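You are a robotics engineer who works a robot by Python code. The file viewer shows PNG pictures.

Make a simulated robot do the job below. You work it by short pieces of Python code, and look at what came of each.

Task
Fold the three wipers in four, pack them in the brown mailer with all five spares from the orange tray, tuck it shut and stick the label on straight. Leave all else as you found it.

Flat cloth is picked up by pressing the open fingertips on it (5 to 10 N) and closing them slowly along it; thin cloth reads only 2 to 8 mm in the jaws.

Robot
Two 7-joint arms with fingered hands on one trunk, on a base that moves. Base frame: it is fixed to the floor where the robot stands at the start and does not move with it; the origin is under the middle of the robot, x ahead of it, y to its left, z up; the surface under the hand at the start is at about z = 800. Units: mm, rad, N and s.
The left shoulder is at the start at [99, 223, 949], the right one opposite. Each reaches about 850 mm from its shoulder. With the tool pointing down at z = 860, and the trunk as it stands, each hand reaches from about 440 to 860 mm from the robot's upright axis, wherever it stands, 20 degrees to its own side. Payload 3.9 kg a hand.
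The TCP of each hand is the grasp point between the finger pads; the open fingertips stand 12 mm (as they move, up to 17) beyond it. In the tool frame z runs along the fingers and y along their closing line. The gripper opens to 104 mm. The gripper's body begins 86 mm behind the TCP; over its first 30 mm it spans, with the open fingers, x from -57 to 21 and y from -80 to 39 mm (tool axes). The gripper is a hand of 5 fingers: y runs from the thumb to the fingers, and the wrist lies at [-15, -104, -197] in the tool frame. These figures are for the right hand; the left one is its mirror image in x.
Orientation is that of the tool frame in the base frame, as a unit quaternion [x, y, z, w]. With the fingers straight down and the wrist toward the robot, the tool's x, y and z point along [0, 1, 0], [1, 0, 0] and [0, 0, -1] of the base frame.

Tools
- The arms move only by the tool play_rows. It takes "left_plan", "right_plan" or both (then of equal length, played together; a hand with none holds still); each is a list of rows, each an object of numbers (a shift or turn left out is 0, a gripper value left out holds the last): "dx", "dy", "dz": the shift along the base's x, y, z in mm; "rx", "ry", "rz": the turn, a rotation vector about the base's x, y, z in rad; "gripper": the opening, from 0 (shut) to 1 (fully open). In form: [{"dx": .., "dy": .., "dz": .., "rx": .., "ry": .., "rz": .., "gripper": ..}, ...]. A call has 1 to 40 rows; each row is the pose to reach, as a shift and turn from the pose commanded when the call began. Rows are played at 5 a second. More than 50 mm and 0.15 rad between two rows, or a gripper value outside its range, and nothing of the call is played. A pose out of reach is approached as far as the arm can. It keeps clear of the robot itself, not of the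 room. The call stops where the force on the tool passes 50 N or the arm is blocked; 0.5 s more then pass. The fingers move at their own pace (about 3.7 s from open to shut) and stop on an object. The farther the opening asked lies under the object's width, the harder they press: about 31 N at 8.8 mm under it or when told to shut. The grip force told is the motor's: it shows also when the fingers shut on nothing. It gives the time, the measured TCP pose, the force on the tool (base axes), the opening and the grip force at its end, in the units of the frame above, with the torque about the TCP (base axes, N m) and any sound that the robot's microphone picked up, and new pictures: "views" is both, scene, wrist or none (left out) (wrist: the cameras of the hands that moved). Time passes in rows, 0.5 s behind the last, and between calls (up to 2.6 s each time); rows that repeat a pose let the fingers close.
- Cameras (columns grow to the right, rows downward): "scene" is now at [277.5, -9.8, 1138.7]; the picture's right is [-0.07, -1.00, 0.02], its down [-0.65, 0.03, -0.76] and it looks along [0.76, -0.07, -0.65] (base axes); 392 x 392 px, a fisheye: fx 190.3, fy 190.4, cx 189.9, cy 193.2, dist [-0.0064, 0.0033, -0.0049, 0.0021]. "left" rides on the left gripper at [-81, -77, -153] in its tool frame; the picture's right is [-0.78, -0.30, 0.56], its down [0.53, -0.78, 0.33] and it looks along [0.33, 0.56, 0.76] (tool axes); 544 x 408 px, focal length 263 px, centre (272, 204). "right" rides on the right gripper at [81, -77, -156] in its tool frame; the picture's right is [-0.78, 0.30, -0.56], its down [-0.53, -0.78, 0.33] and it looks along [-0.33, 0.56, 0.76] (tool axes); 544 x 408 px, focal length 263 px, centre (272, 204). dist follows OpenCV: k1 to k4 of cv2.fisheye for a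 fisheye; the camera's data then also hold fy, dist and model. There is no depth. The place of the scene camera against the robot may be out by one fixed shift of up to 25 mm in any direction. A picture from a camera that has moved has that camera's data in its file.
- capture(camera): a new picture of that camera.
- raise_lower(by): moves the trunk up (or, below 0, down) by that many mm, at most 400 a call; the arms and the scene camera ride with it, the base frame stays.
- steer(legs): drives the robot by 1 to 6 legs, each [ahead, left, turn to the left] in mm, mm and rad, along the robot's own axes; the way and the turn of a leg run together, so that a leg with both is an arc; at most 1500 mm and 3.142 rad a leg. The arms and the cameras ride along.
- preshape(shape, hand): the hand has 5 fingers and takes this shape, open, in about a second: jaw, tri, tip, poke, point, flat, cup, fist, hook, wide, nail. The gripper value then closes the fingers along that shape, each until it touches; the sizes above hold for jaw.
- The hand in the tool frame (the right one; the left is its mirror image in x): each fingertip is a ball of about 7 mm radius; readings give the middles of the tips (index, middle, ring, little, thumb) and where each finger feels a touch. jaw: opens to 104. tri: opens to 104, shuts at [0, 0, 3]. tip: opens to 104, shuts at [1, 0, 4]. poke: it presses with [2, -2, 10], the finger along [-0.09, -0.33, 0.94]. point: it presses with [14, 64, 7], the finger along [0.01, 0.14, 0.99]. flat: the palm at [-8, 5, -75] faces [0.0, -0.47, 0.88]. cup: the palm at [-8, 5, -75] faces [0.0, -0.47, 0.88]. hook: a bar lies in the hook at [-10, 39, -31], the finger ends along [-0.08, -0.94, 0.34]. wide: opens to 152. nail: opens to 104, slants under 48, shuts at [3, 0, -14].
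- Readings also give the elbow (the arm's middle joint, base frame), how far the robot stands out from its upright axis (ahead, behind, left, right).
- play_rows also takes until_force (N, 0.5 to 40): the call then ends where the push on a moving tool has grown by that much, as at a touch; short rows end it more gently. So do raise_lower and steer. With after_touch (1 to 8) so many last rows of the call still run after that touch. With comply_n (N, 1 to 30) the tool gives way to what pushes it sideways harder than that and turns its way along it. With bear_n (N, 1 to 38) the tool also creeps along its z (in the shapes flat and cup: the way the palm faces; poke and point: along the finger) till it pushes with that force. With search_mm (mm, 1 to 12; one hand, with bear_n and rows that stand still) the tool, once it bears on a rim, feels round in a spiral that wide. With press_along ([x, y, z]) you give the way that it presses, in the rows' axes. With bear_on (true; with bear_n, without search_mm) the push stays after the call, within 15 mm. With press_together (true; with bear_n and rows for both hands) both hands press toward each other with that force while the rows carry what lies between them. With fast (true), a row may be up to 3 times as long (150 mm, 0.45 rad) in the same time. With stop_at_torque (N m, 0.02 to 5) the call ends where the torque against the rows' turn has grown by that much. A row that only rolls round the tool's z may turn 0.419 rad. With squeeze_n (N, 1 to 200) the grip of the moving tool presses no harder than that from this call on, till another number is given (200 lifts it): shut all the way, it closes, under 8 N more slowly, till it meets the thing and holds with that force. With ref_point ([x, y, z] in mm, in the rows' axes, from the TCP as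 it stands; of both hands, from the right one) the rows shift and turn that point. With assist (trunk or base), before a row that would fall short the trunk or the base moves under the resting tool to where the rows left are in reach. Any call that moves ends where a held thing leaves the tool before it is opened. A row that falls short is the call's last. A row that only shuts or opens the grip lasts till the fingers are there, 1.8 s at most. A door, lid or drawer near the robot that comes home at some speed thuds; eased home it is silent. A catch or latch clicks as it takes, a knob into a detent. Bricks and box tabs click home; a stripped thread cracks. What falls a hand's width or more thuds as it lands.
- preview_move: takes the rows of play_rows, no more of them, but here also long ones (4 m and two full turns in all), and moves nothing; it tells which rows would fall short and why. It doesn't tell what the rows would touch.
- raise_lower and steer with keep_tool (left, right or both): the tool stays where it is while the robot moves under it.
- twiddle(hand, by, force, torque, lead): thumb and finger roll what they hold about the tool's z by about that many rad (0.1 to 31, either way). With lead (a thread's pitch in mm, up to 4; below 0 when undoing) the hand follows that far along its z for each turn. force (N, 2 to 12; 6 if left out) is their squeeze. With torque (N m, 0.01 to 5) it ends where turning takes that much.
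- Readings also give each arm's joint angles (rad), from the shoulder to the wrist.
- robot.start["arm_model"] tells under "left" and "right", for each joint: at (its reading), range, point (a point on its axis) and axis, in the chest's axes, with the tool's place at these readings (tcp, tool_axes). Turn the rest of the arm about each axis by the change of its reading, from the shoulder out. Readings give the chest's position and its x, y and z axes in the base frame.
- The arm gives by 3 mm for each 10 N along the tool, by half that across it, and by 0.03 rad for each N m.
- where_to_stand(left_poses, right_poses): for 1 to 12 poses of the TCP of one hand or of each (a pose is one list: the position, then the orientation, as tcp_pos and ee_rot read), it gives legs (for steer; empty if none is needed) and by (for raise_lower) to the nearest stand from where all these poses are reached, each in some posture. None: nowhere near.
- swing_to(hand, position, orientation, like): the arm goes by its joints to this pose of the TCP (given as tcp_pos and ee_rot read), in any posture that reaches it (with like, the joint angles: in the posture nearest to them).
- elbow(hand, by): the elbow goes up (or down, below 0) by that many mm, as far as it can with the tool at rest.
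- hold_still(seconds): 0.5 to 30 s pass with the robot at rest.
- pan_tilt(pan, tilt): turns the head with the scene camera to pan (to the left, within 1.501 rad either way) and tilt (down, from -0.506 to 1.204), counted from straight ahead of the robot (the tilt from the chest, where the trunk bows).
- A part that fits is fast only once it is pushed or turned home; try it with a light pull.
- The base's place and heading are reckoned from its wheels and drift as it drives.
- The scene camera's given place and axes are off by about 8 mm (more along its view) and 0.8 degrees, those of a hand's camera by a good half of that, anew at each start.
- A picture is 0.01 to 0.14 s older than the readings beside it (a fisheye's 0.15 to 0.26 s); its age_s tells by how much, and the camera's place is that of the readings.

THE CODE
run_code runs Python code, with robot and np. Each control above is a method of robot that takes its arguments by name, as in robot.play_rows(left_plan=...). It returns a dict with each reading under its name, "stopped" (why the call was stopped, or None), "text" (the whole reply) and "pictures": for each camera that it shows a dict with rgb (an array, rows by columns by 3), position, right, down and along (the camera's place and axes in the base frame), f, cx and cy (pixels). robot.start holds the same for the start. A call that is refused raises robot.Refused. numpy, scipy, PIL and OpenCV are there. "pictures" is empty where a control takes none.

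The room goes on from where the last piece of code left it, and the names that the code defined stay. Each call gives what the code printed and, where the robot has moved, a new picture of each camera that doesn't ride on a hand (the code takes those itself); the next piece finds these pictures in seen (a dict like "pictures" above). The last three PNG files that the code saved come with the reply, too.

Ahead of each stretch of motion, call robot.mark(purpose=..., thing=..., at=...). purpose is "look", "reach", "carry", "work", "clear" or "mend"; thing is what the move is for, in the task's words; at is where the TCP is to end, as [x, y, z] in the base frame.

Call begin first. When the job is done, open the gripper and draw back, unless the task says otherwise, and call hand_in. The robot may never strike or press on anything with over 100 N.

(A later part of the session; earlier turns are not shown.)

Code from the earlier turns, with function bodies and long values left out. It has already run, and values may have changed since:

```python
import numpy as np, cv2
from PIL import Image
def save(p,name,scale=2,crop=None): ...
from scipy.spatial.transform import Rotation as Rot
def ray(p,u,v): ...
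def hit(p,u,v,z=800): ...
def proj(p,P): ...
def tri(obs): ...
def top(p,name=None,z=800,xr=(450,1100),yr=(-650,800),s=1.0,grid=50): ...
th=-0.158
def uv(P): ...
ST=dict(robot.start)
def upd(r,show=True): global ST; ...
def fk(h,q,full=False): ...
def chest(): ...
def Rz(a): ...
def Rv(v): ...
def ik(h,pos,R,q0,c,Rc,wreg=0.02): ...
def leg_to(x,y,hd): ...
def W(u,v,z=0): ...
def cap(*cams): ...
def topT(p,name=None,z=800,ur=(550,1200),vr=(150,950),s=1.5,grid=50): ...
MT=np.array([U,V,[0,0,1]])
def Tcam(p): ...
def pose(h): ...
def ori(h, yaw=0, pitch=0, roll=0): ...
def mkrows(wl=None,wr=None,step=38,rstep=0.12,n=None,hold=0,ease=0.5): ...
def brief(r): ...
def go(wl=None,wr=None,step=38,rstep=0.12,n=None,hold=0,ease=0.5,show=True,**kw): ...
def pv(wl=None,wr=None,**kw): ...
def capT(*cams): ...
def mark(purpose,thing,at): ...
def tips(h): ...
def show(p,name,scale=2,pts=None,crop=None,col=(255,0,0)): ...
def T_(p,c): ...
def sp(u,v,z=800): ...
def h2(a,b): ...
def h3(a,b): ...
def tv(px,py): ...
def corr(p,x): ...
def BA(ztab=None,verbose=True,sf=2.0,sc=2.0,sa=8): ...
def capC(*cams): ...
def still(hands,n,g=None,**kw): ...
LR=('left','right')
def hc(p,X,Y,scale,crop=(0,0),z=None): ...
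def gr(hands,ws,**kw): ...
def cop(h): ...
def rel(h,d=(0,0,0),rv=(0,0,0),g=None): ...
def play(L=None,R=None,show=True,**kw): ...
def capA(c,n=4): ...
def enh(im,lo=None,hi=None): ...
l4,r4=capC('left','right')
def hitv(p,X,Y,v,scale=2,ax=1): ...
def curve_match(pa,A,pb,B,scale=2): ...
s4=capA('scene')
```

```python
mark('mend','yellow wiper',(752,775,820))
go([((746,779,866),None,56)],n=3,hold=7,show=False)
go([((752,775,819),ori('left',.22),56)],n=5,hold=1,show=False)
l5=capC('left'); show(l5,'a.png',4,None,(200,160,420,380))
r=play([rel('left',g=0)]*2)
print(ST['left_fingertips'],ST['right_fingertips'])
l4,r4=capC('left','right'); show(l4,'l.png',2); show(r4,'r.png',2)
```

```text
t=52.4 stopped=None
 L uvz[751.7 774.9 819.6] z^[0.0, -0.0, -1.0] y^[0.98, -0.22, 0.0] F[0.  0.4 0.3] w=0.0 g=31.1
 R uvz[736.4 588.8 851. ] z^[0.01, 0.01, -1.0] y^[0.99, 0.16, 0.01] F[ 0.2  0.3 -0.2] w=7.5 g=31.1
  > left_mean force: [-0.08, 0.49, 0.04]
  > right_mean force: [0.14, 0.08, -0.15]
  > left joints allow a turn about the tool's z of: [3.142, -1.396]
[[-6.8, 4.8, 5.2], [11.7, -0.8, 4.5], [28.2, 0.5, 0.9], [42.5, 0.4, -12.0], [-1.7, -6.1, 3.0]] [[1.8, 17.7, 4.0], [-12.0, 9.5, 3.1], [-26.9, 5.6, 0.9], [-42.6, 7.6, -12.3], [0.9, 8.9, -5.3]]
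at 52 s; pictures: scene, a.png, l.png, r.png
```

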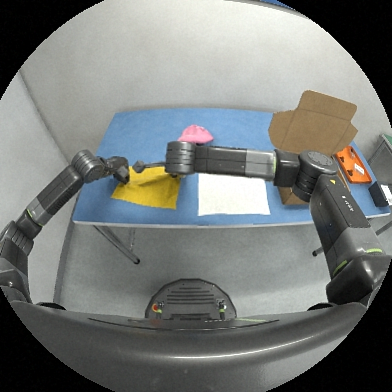

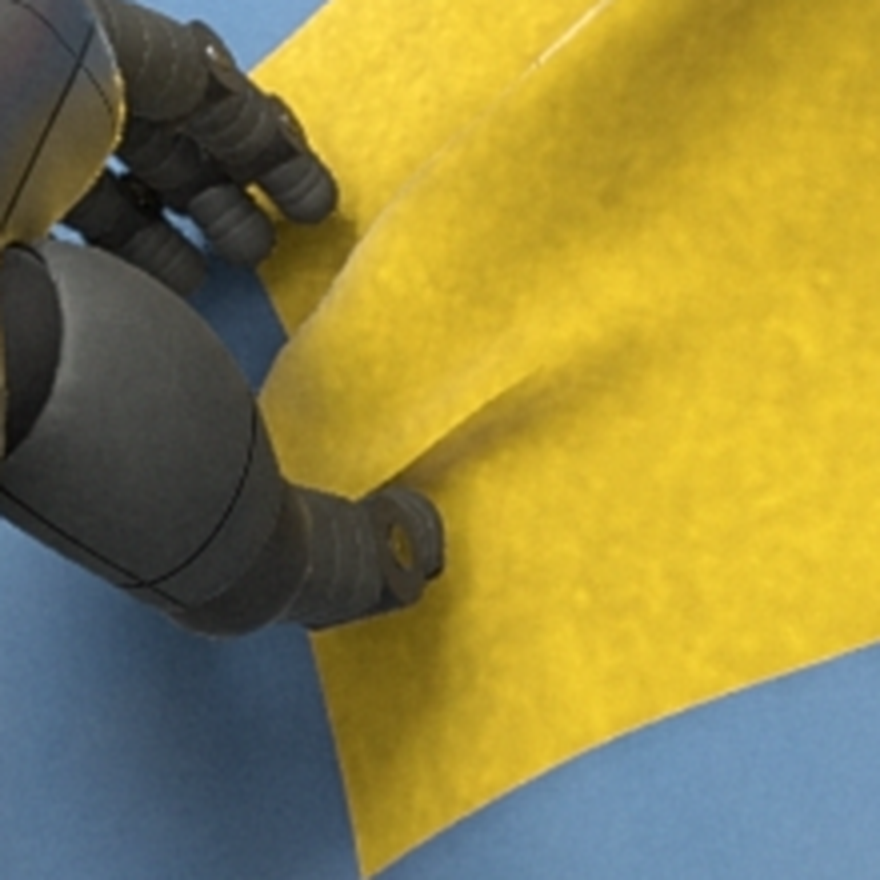

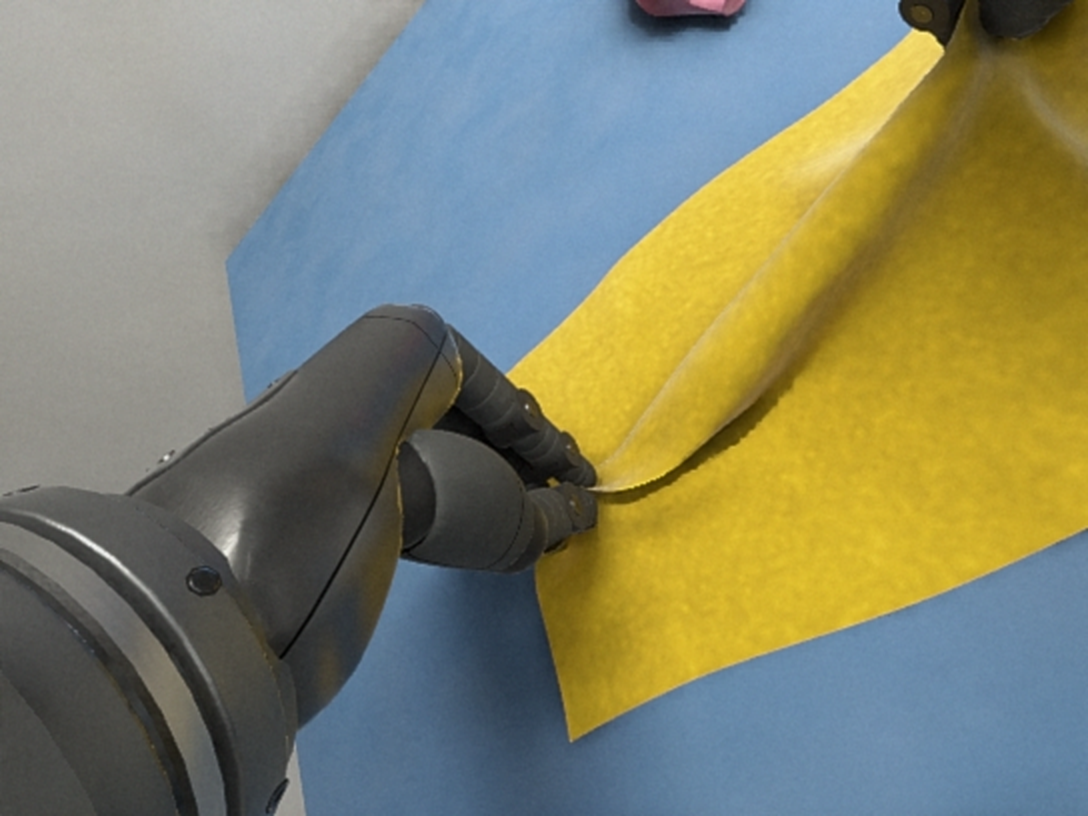

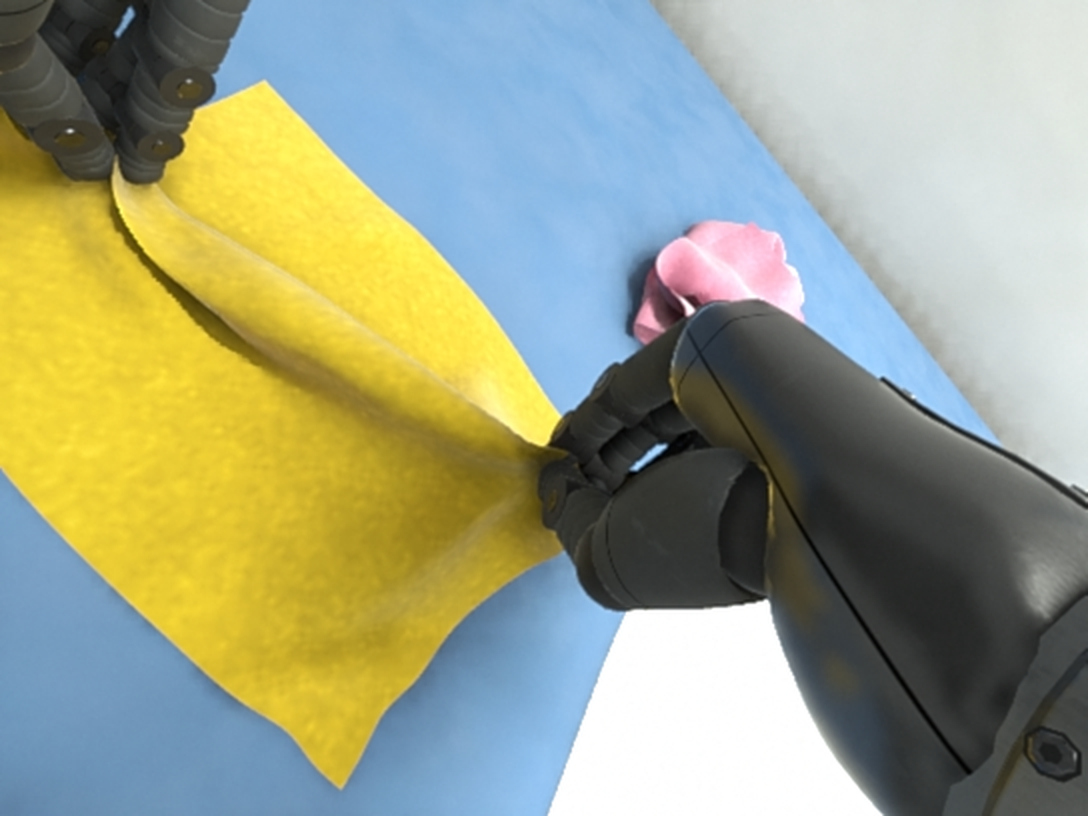

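```python
mark('work','yellow wiper',(745,776,945))
go([((750,775,855),None),((747,776,945),None)],[((736.4,588.8,860),None),((736,589,945),None)],step=18,hold=2)
print(ST['left_fingertips'],ST['right_fingertips'])
l4,r4,s4=capC('left','right','scene'); show(l4,'l.png',2); show(r4,'r.png',2); show(s4,'a.png',7,None,(80,120,220,230))
```

```text
t=54.6 stopped=None
 L uvz[747.3 776.5 944.4] z^[0.0, -0.0, -1.0] y^[0.98, -0.22, 0.0] F[-0.2  0.6  0.1] w=0.0 g=31.2
 R uvz[736.4 589.  945.3] z^[0.01, 0.01, -1.0] y^[0.99, 0.16, 0.01] F[ 0.   0.  -0.2] w=7.5 g=31.2
  > left_mean force: [-0.07, 0.68, -0.05]
  > right_mean force: [0.03, -0.05, 0.16]
  > left joints allow a turn about the tool's z of: [3.316, -2.443]
  > right joints allow a turn about the tool's z of: [1.92, -0.873]
[[-6.8, 4.8, 5.2], [11.3, -2.2, 3.2], [28.2, 0.5, 0.9], [42.5, 0.4, -12.0], [-1.7, -6.1, 3.0]] [[1.8, 17.7, 4.0], [-12.0, 9.5, 3.1], [-26.9, 5.6, 0.9], [-42.6, 7.6, -12.3], [0.9, 8.9, -5.3]]
at 55 s; pictures: scene, l.png, r.png, a.png
```

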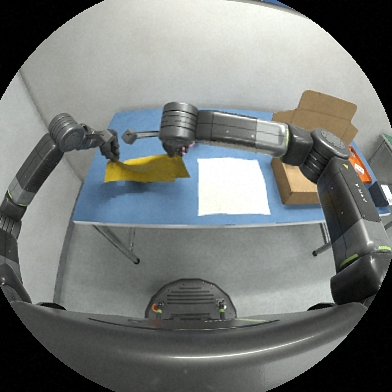

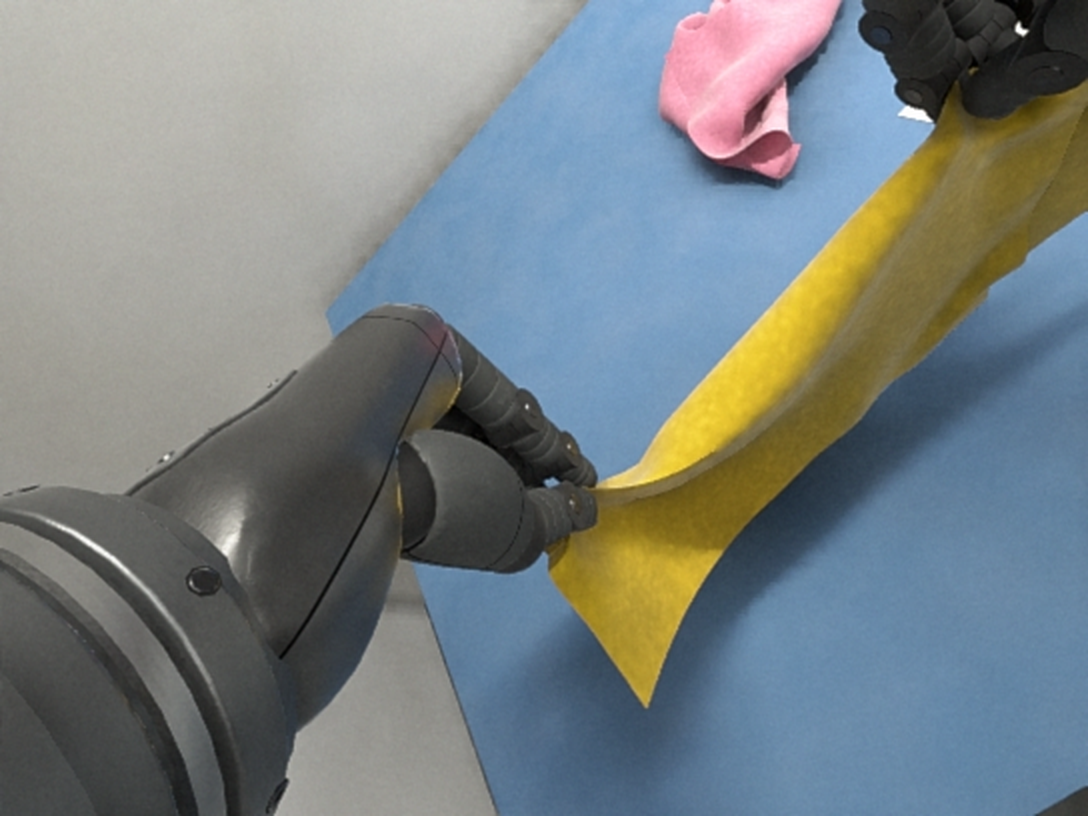

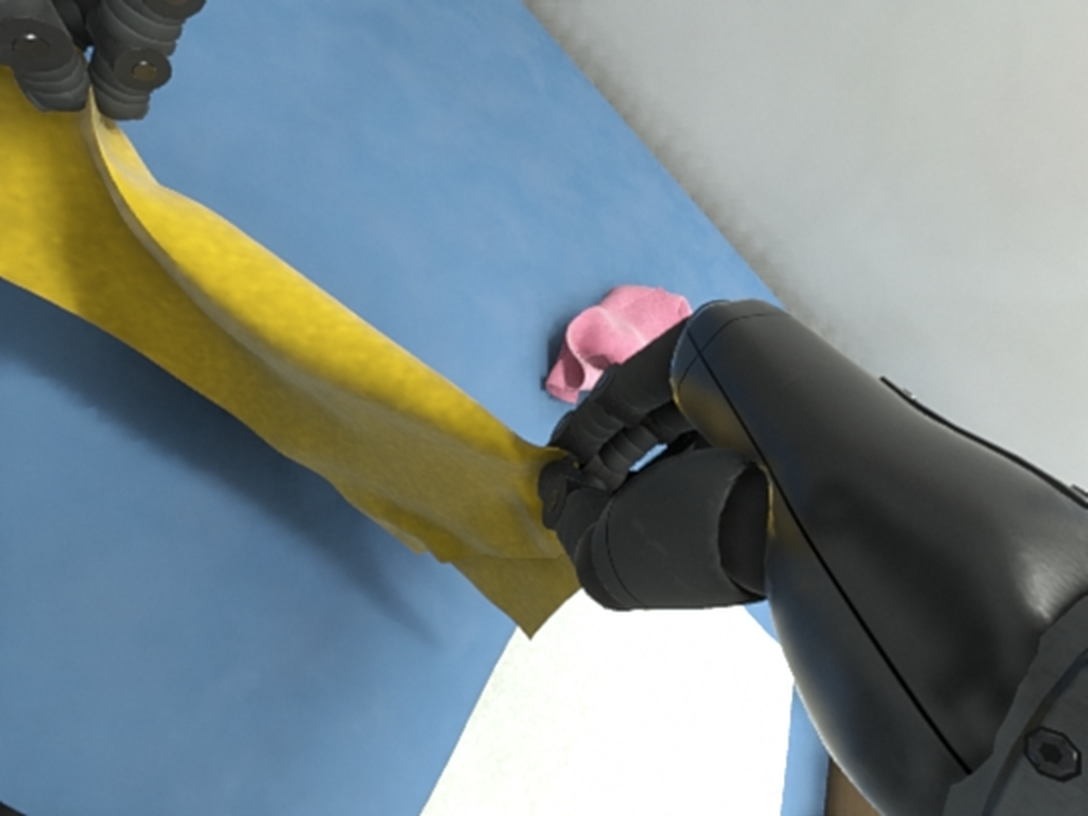

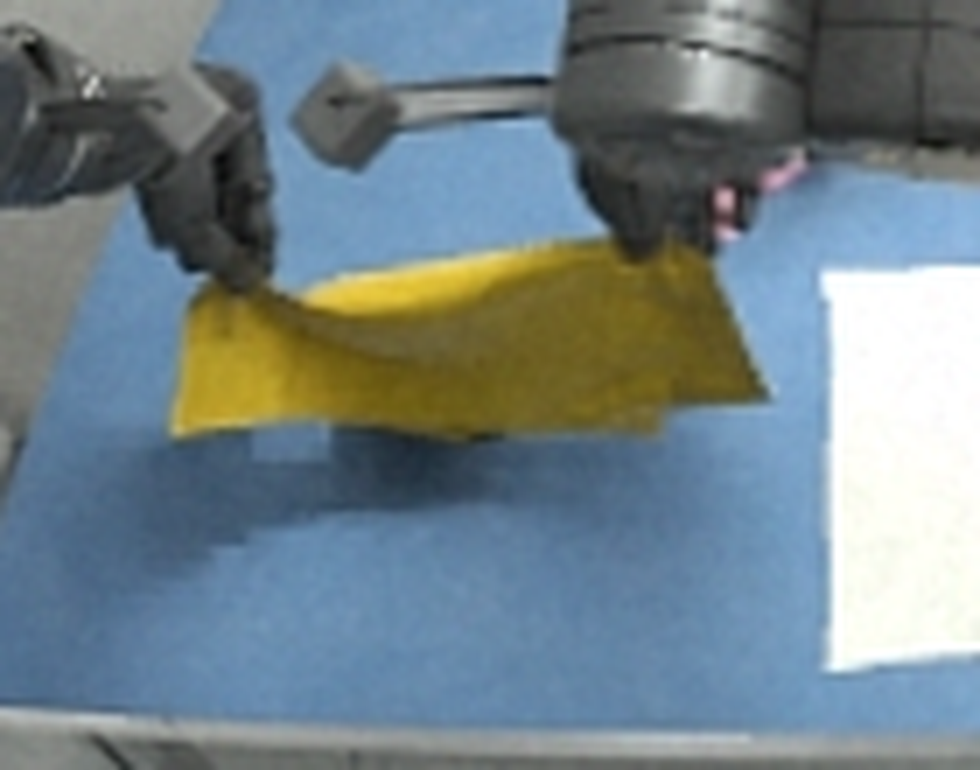

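```python
def px(X,Y,scale=2,crop=(0,0)): return (crop[0]+X/scale-.5,crop[1]+Y/scale-.5)
print('NL',tri([(l4,*px(647,708)),(s4,*px(173,436,7,(80,120)))]))
print('R far',tri([(r4,*px(531,638)),(s4,*px(772,400,7,(80,120)))]))
print('R near',tri([(r4,*px(443,561)),(s4,*px(660,435,7,(80,120))),(l4,*px(1025,262))]))
print(tips('left')[[0,4]],tips('right')[[0,4]])
show(r4,'a.png',6,None,(130,190,310,340)); show(l4,'b.png',6,None,(390,20,544,220))
```

```text
NL (array([679.6, 809.4, 905.2]), [0.1373846926588555, 0.13157310546161116])
R far (array([718. , 535.4, 874.9]), [1.7726372288543975, 1.772553346365347])
R near (array([727.1, 584.4, 849.7]), [4.551578463342871, 10.798899905995226, 6.334280399651252])
[[750.5 768.8 939.2]
 [741.  776.1 941.4]] [[753.6 593.6 941.4]
 [745.  591.3 950.7]]
at 55 s; pictures: a.png, b.png
```

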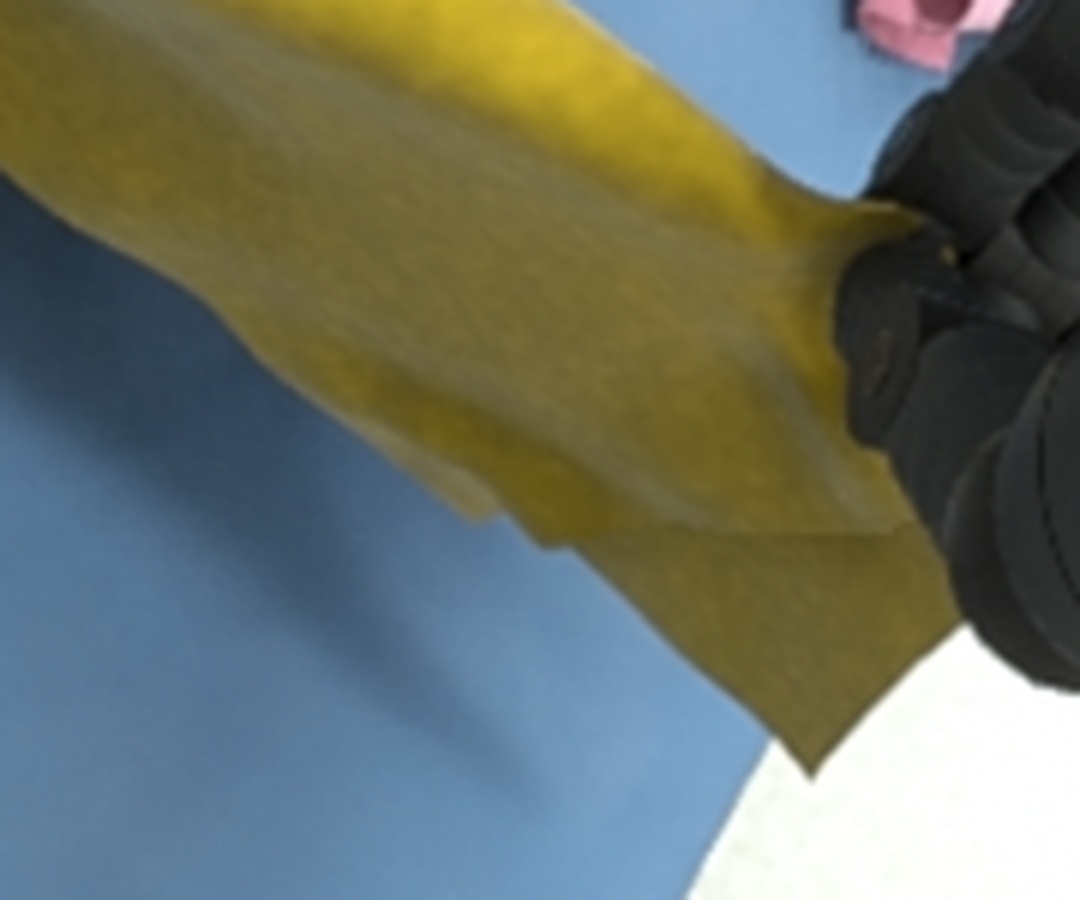

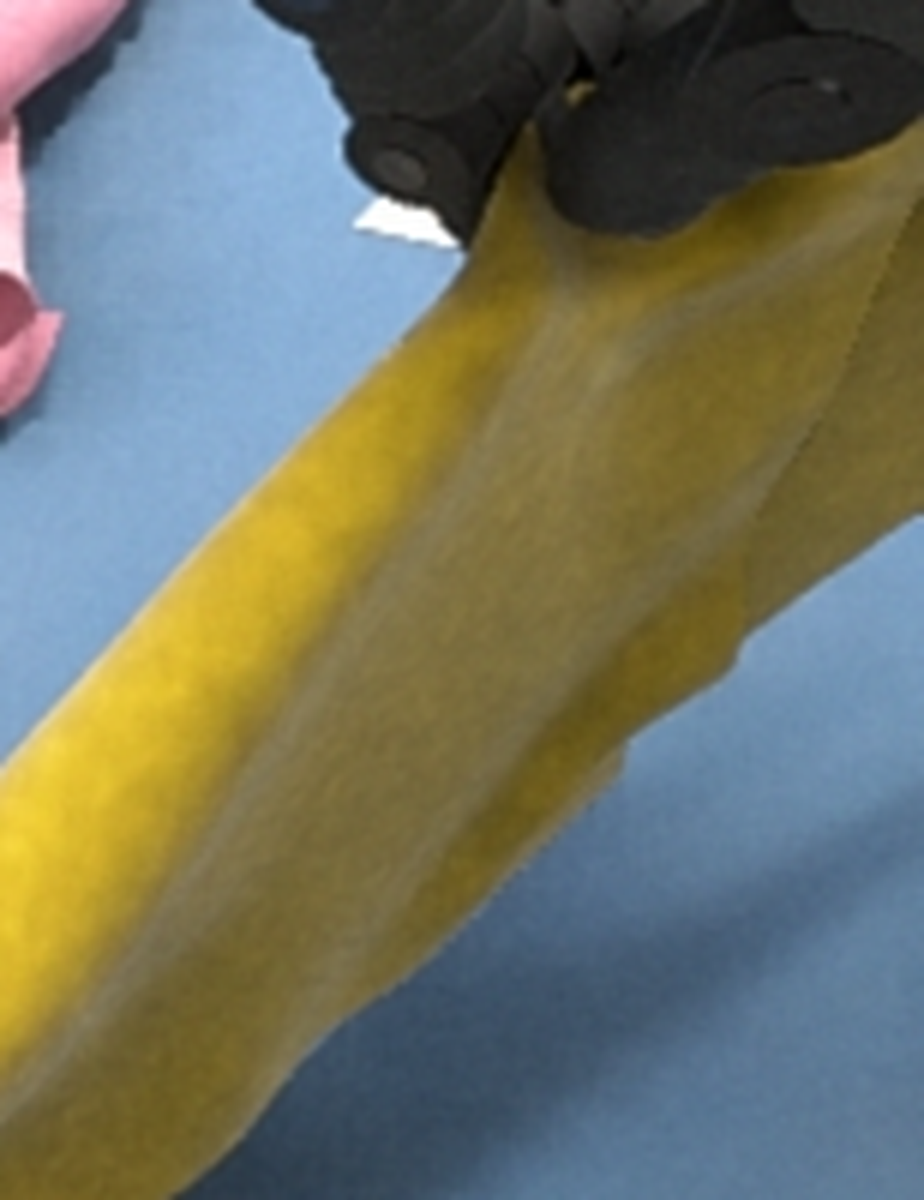

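```python
mark('work','yellow wiper',(775,795,826))
wl=[((700,788,985),None),((640,795,968),None),((665,795,925),None),((725,795,872),ori('left',.22,-.15)),((775,795,826),ori('left',.22,-.3))]
wr=[((692,601,980),None),((632,608,955),None),((657,608,912),None),((717,608,868),ori('right',.16,-.15)),((767,608,824),ori('right',.16,-.3))]
pv(wl,wr,step=20)
go(wl,wr,step=20,hold=1)
l4,r4,s4=capC('left','right','scene'); show(l4,'l.png',2); show(r4,'r.png',2); show(s4,'a.png',7,None,(80,120,220,230))
```

```text
18 rows: every row is in reach
left fingertips at the last pose, as now bent (base frame): [[890.0, 655.0, 820.0], [891.0, 674.0, 824.0], [900.0, 689.0, 826.0], [910.0, 700.0, 838.0], [883.0, 664.0, 825.0]]
right fingertips at the last pose, as now bent (base frame): [[868.0, 482.0, 815.0], [861.0, 468.0, 818.0], [859.0, 453.0, 822.0], [865.0, 437.0, 833.0], [863.0, 481.0, 826.0]]
t=59.4 stopped=None
 L uvz[774.4 794.7 826.4] z^[-0.29, 0.07, -0.95] y^[0.93, -0.21, -0.3] F[ 0.2  0.2 -0.1] w=0.0 g=31.3
 R uvz[766.8 607.8 823.2] z^[-0.29, -0.04, -0.96] y^[0.94, 0.15, -0.29] F[-1.1 -0.1  0.4] w=7.1 g=30.9
  > left joints allow a turn about the tool's z of: [1.396, -2.094]
  > right joints allow a turn about the tool's z of: [0.873, -0.524]
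at 60 s; pictures: scene, l.png, r.png, a.png
```

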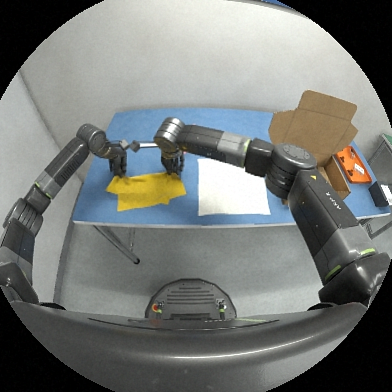

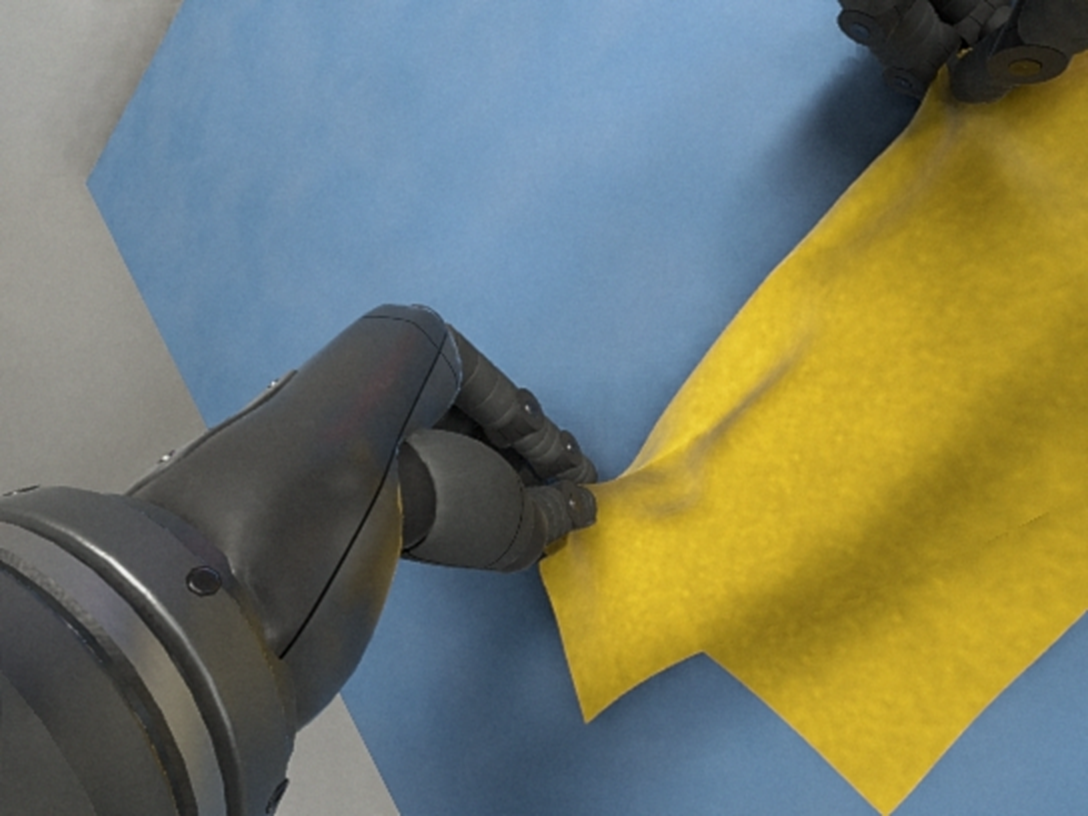

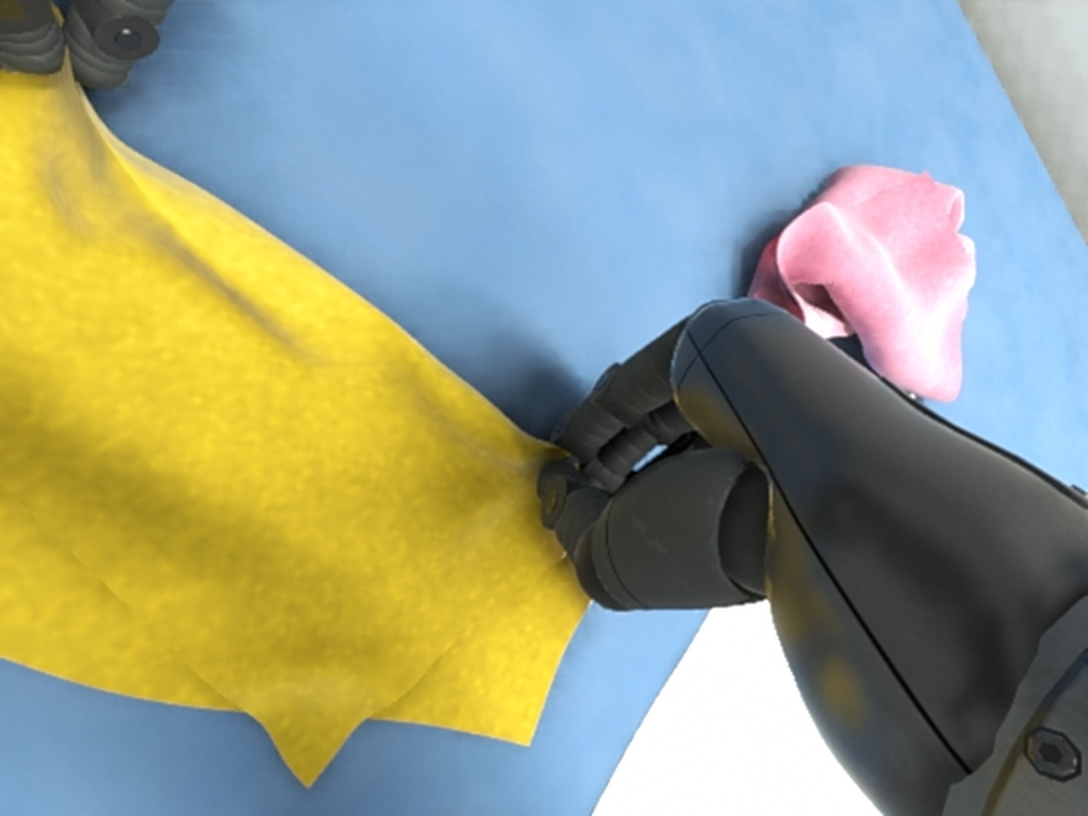

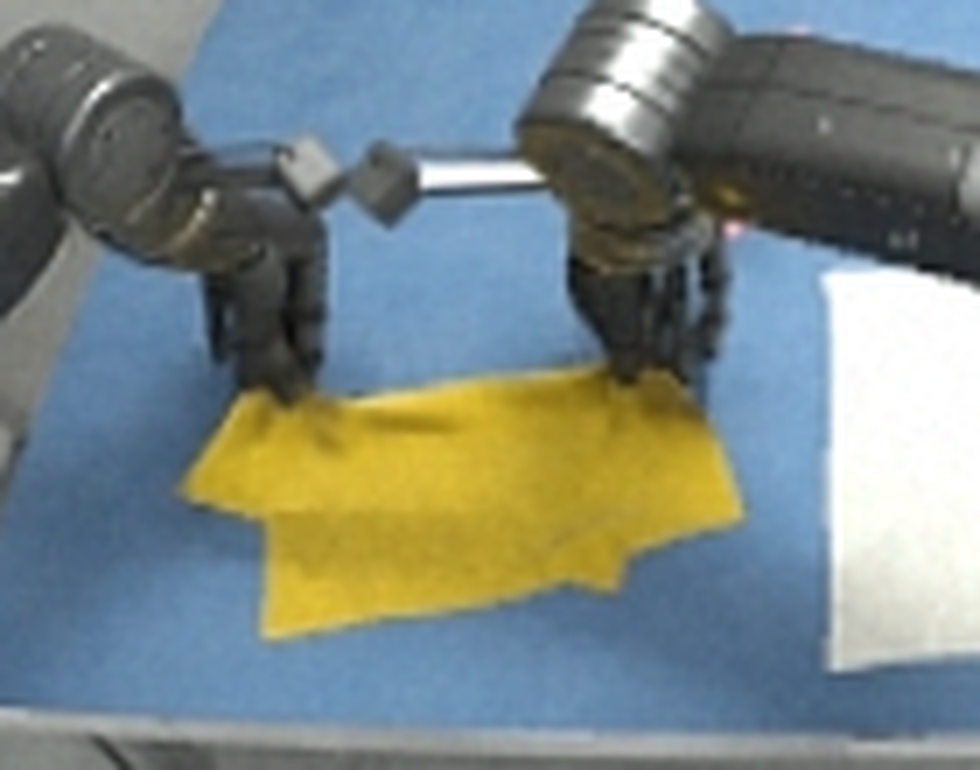

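```python
C={'topL':hc(l4,586,723,2,z=808),'botL':hc(l4,887,817,2),'topR':hc(r4,308,788,2,z=805),'botR':hc(r4,529,745,2)}
pl=tips('left')[[0,4]].mean(0); pr=tips('right')[[0,4]].mean(0)
for k,v in C.items(): print(k,v,np.linalg.norm(v-(pl if k[-1]=='L' else pr)).round())
print(pl,pr,np.linalg.norm(l4['position']-r4['position']))
print(tri([(l4,*px(586,723)),(s4,*px(178,494,7,(80,120)))]))
a=top(l4,None,805,(560,860),(520,900),2,20); b=top(r4,None,805,(560,860),(520,900),2,20); Image.fromarray(np.hstack([a,b])).save('a.png')
top(s4,'b.png',801,(540,1100),(380,960),2,20)
```

```text
topL [707.1 856.5 808. ] 93.0
botL [631.1 788.4 802.5] 142.0
topR [655.5 610.5 805. ] 125.0
botR [699.1 547.8 802.5] 104.0
[772.  790.8 822.4] [779.1 611.1 820.5] 45.39849334385067
(array([708. , 849.3, 818.3]), [0.4487439563835298, 0.44791486172718903])
at 60 s; pictures: a.png, b.png
```

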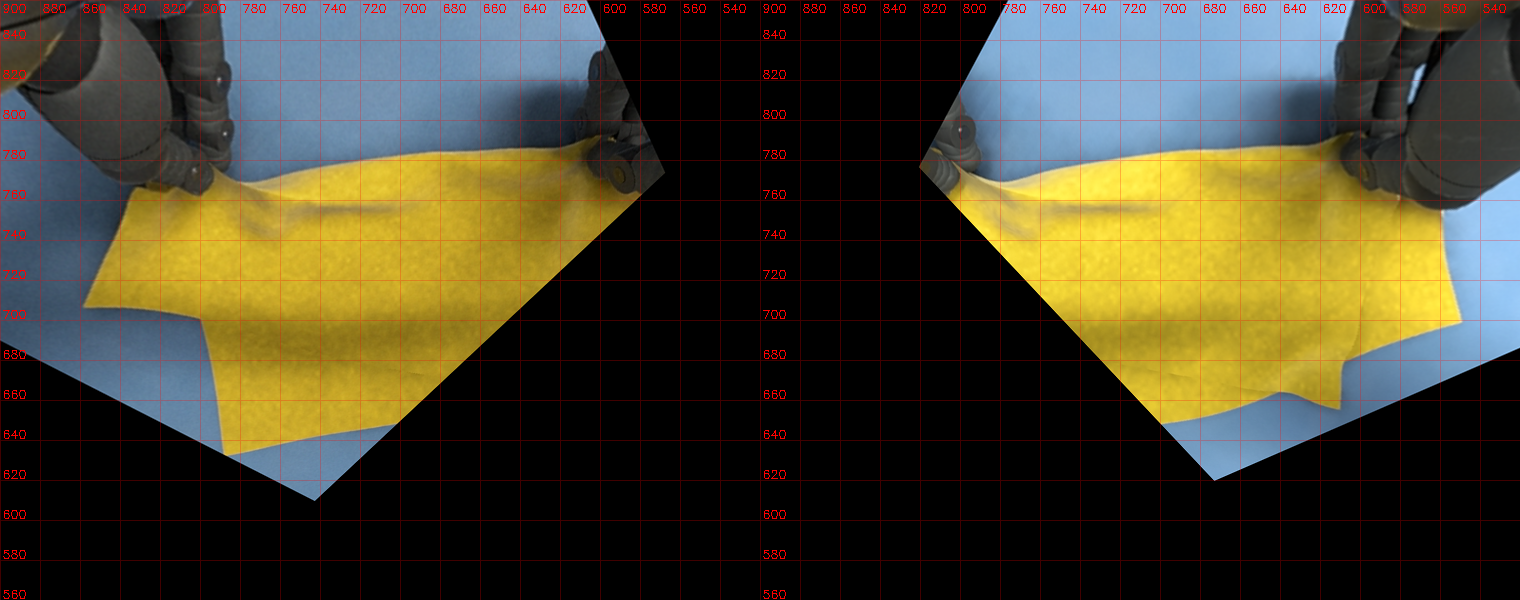

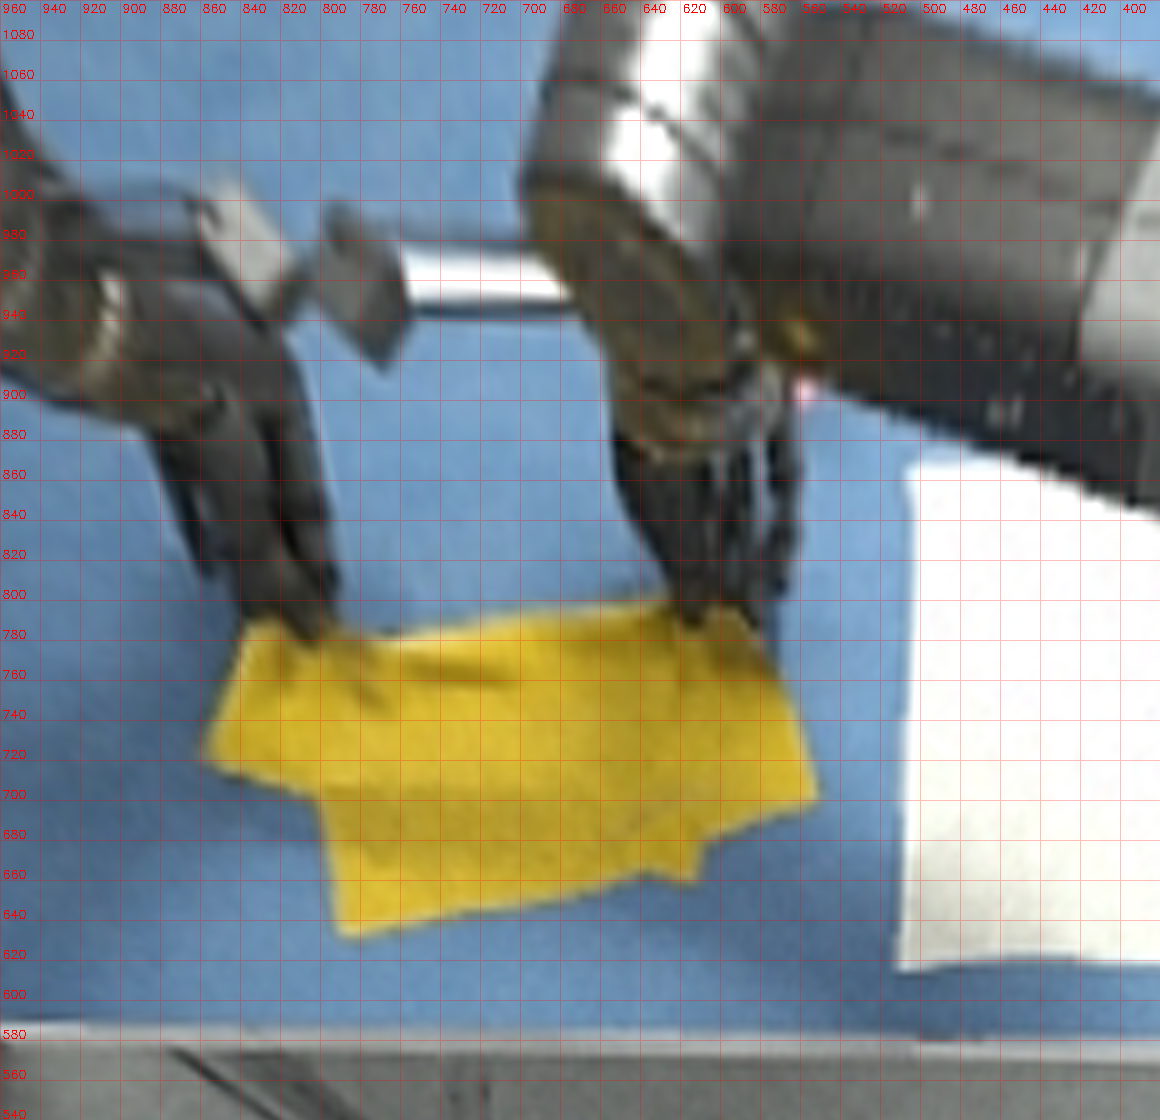

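```python
def spheres(h,p,R,w=10):
    m=1 if h=='right' else -1; y=w/2+7
    S=[((86,-85,-167),27),((55,-85,-170),14),((25,-88,-172),14),((-15,-104,-197),55),((-15,-75,-160),45),((-17,-45,-122),42),((-17,-12,-98),40),
       ((0,15+w*.1,-75),22),((-35,15+w*.1,-75),22),((5,y+12,-35),11),((-15,y+12,-35),11),((-40,y+8,-38),11),((6,y,4),7.5),((-11,y,4),7.5),((-28,y,0),7.5),((-42,y+3,-12),7.5),
       ((0,-y,3),9),((-3,-y-12,-25),12),((-5,-35-w*.15,-65),22)]
    return np.array([p+R@np.array([m*c[0],c[1],c[2]]) for c,_ in S]),np.array([r for _,r in S],float)
def rowposes(h,rows):
    p0,R0_=pose(h); w=ST[h+'_grip_width']; o=[]
    for r in rows:
        if 'gripper' in r: w=r['gripper']*104
        o.append((p0+MT@np.array([r.get(k,0) for k in('dx','dy','dz')]),Rv(MT@np.array([r.get(k,0) for k in('rx','ry','rz')]))@R0_,w))
    return o
def clearance(pl):
    n=len(next(iter(pl.values()))); P={h:(rowposes(h,pl[h+'_plan']) if h+'_plan' in pl else [(*pose(h),ST[h+'_grip_width'])]*n) for h in LR}
    best=(1e9,); low=(1e9,)
    for i in range(n):
        a,ra=spheres('left',*P['left'][i]); b,rb=spheres('right',*P['right'][i])
        D=np.linalg.norm(a[:,None]-b[None],axis=2)-ra[:,None]-rb[None]; k=np.unravel_index(D.argmin(),D.shape)
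        if D.min()<best[0]: best=(round(D.min()),i,int(k[0]),int(k[1]))
        for h,c,rr in(('left',a,ra),('right',b,rb)):
            if h+'_plan' not in pl: continue
            d=np.linalg.norm(c-np.clip(c,[583,-530,778],[1235,932,800.2]),axis=1)-rr
            if d.min()<low[0]: low=(round(d.min(),1),i,h,int(d.argmin()))
    return f'hand-hand {best}  table {low}'
def pv(wl=None,wr=None,**kw):
    pl=mkrows(wl,wr,**kw); r=robot.preview_move(**pl)
    print(len(next(iter(pl.values()))),'rows:',' | '.join(l for l in r['text'].split('\n') if 'fingertips at' not in l),'||',clearance(pl)); return pl
def P7(p,R): return [float(x) for x in MT.T@np.array(p,float)]+[float(x) for x in Rot.from_matrix(MT.T@R).as_quat()]
def stand():
    x,y,hd=ST['robot x, y, heading']; return MT@np.array([x,y,0]),hd-th
print(clearance({'left_plan':[{}],'right_plan':[{}]}),stand())
v0=stand()[0][1]
for pit in (0.9,1.1,1.3):
  for ro in (0.35,0.6):
    r=robot.where_to_stand(left_poses=[P7((560,v0+108,795),ori('left',0,pit,ro))],right_poses=[P7((560,v0-108,795),ori('right',0,pit,ro))])
    print(pit,ro,r['text'].replace('\n',' | '))
print('left edge',hc(l4,88,183,2,z=800),hc(l4,400,815,2,z=800),hc(l4,205,425,2,z=800))
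```

```text
hand-hand (-23, 0, 0, 0)  table (np.float64(8.6), 0, 'right', 13) (array([233.8, 538.1,   0. ]), 0.0040000000000000036)
0.9 0.35 legs: [] | by: 0.0
0.9 0.6 legs: [] | by: 0.0
1.1 0.35 legs: [] | by: 0.0
1.1 0.6 legs: [] | by: 0.0
1.3 0.35 legs: [] | by: 0.0
1.3 0.6 legs: [] | by: 0.0
left edge [1272.6  963.9  800. ] [726.2 976.3 800. ] [987.9 972.4 800. ]
at 60 s; pictures: scene
```

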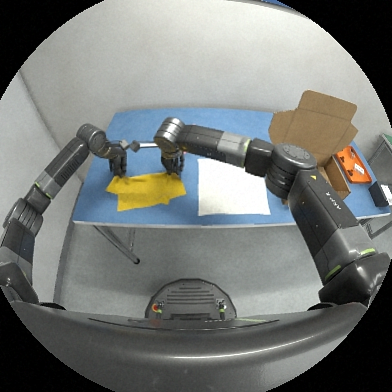

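```python
mark('mend','yellow wiper',(683,883,826))
wl=[((745,794,880),ori('left',.25,-0.05,.15)),((660,790,975),ori('left',.25,0,.2))]
wr=[((738,608,872),ori('right',.16,-0.05,.15)),((655,607,945),ori('right',.16,0,.2))]
pv(wl,wr,step=28); go(wl,wr,step=28,show=False)
P=W(205,790); r=upd(robot.steer(legs=[leg_to(P[0],P[1],th-0.004)])); print(stand())
l4,r4,s4=capC('left','right','scene'); show(l4,'l.png',2); show(r4,'r.png',2); top(s4,'a.png',801,(500,1100),(380,1060),1.5,20)
```

```text
8 rows: every row is in reach || hand-hand (-1, 0, 0, 0)  table (np.float64(21.2), 0, 'right', 13)
t=64.5 stopped=None
 L uvz[ 635.  1038.7  975.2] z^[-0.05, -0.19, -0.98] y^[0.97, -0.25, -0.0] F[ 0.4  0.2 -0.4] w=0.0 g=31.0
 R uvz[628.7 855.8 945.5] z^[-0.03, 0.2, -0.98] y^[0.99, 0.15, -0.0] F[0.5 0.2 0. ] w=7.1 g=31.3
(array([207.1, 793.4,   0. ]), -0.0010000000000000009)
at 65 s; pictures: scene, l.png, r.png, a.png
```

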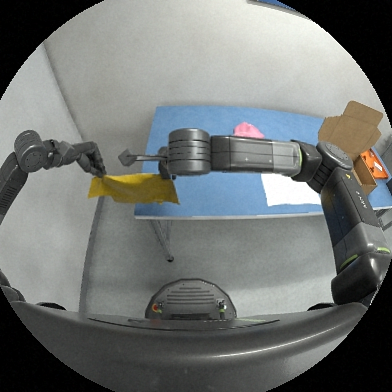

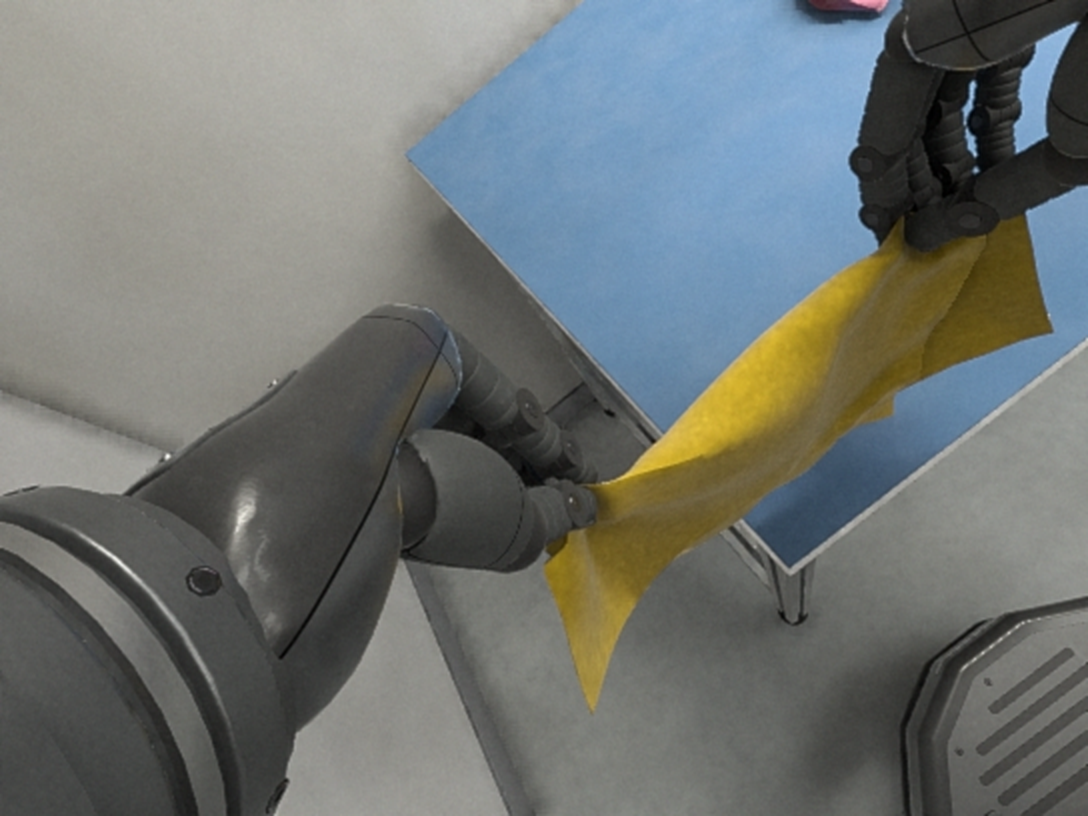

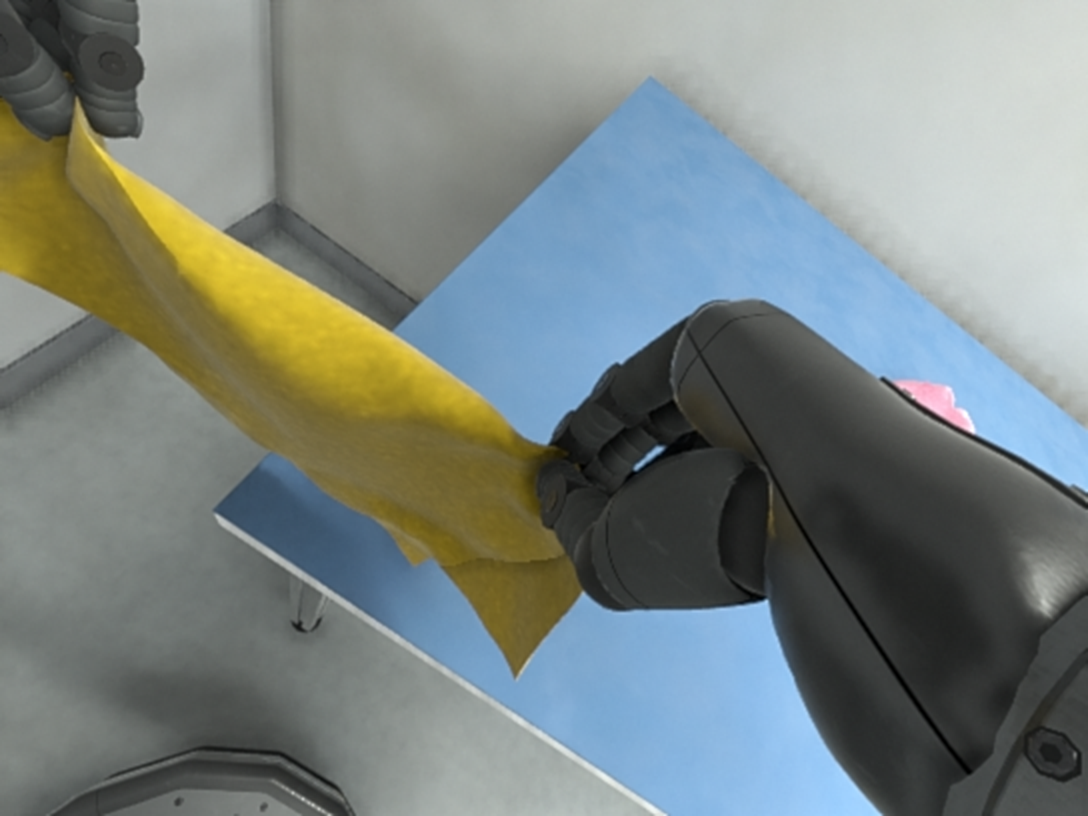

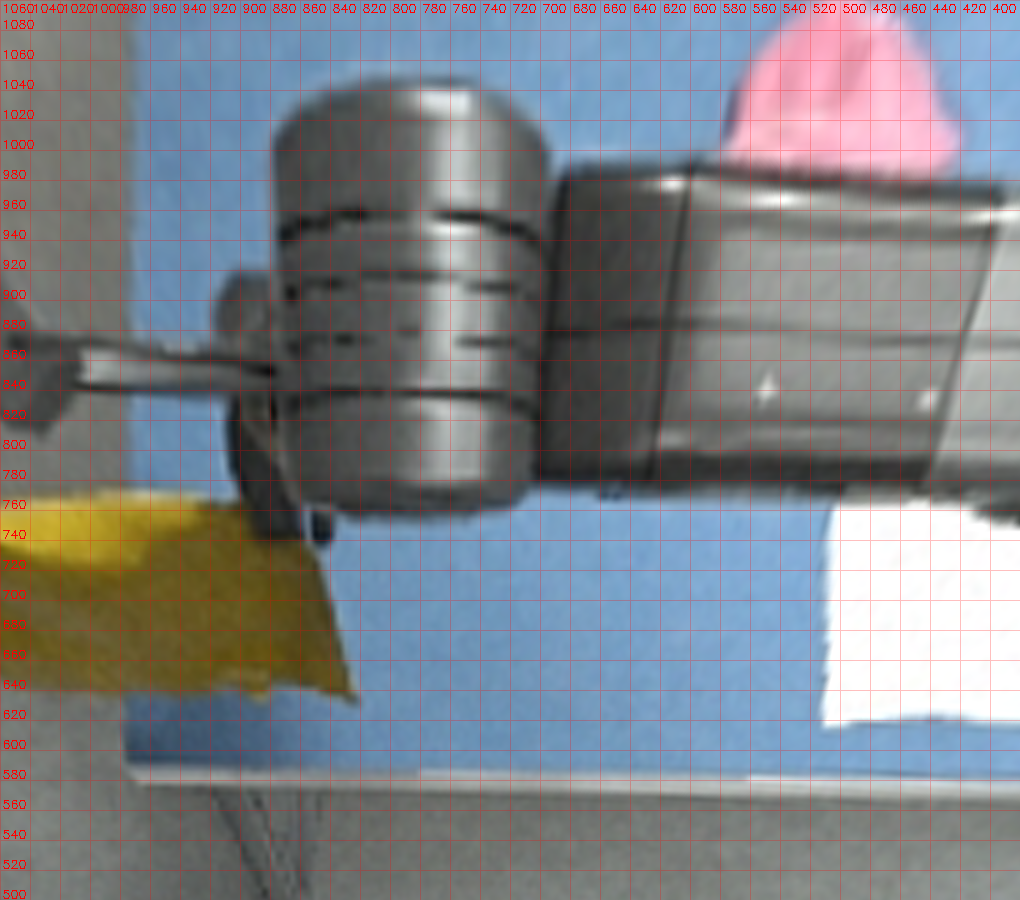

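```python
print(tri([(l4,*px(791,568)),(r4,*px(213,511))]),hc(l4,791,568,2,z=800.3),hc(r4,213,511,2,z=800.3))
print(tri([(l4,*px(406,155)),(r4,*px(650,75))]),hc(l4,406,155,2,z=800.3),hc(r4,650,75,2,z=800.3))
print(hc(l4,1087,337,2,z=800.3),hc(r4,666,815,2,z=800.3))
wl=[((570,930,972),ori('left',.25,0,.2)),((560,885,935),None),((610,883,880),None),((686,883,826),ori('left',.38,-.1,.2))]
wr=[((555,748,940),ori('right',.16,0,.2)),((548,703,900),None),((580,702,860),None),((629,702,824),ori('right',.06,-.1,.2))]
pv(wl,wr,step=24); go(wl,wr,step=24,hold=1)
l4,r4,s4=capC('left','right','scene'); show(l4,'l.png',2); show(r4,'r.png',2); top(s4,'a.png',801,(500,900),(600,1060),2,20)
```

```text
(array([590.3, 976. , 801.8]), [0.056050622214218866, 0.05072768982353018]) [590.5 975.8 800.3] [590.4 976.3 800.3]
(array([1275.5,  967.9,  799.1]), [0.8198482461451366, 0.8133247407033812]) [1271.4  967.8  800.3] [1274.6  968.1  800.3]
[588.2 758.  800.3] [585.5 678.  800.3]
17 rows: every row is in reach || hand-hand (66, 0, 0, 0)  table (np.float64(9.2), 16, 'right', 13)
t=69.3 stopped=None
 L uvz[685.5 883.  825.5] z^[-0.16, -0.15, -0.98] y^[0.92, -0.37, -0.1] F[-0.2  0.3 -0.3] w=0.0 g=31.3
 R uvz[628.8 702.6 824.2] z^[-0.11, 0.19, -0.98] y^[0.99, 0.06, -0.1] F[0.3 0.1 0.3] w=7.1 g=30.7
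  > left joints allow a turn about the tool's z of: [3.142, -2.618]
  > right joints allow a turn about the tool's z of: [5.236, -0.698]
at 70 s; pictures: scene, l.png, r.png, a.png
```

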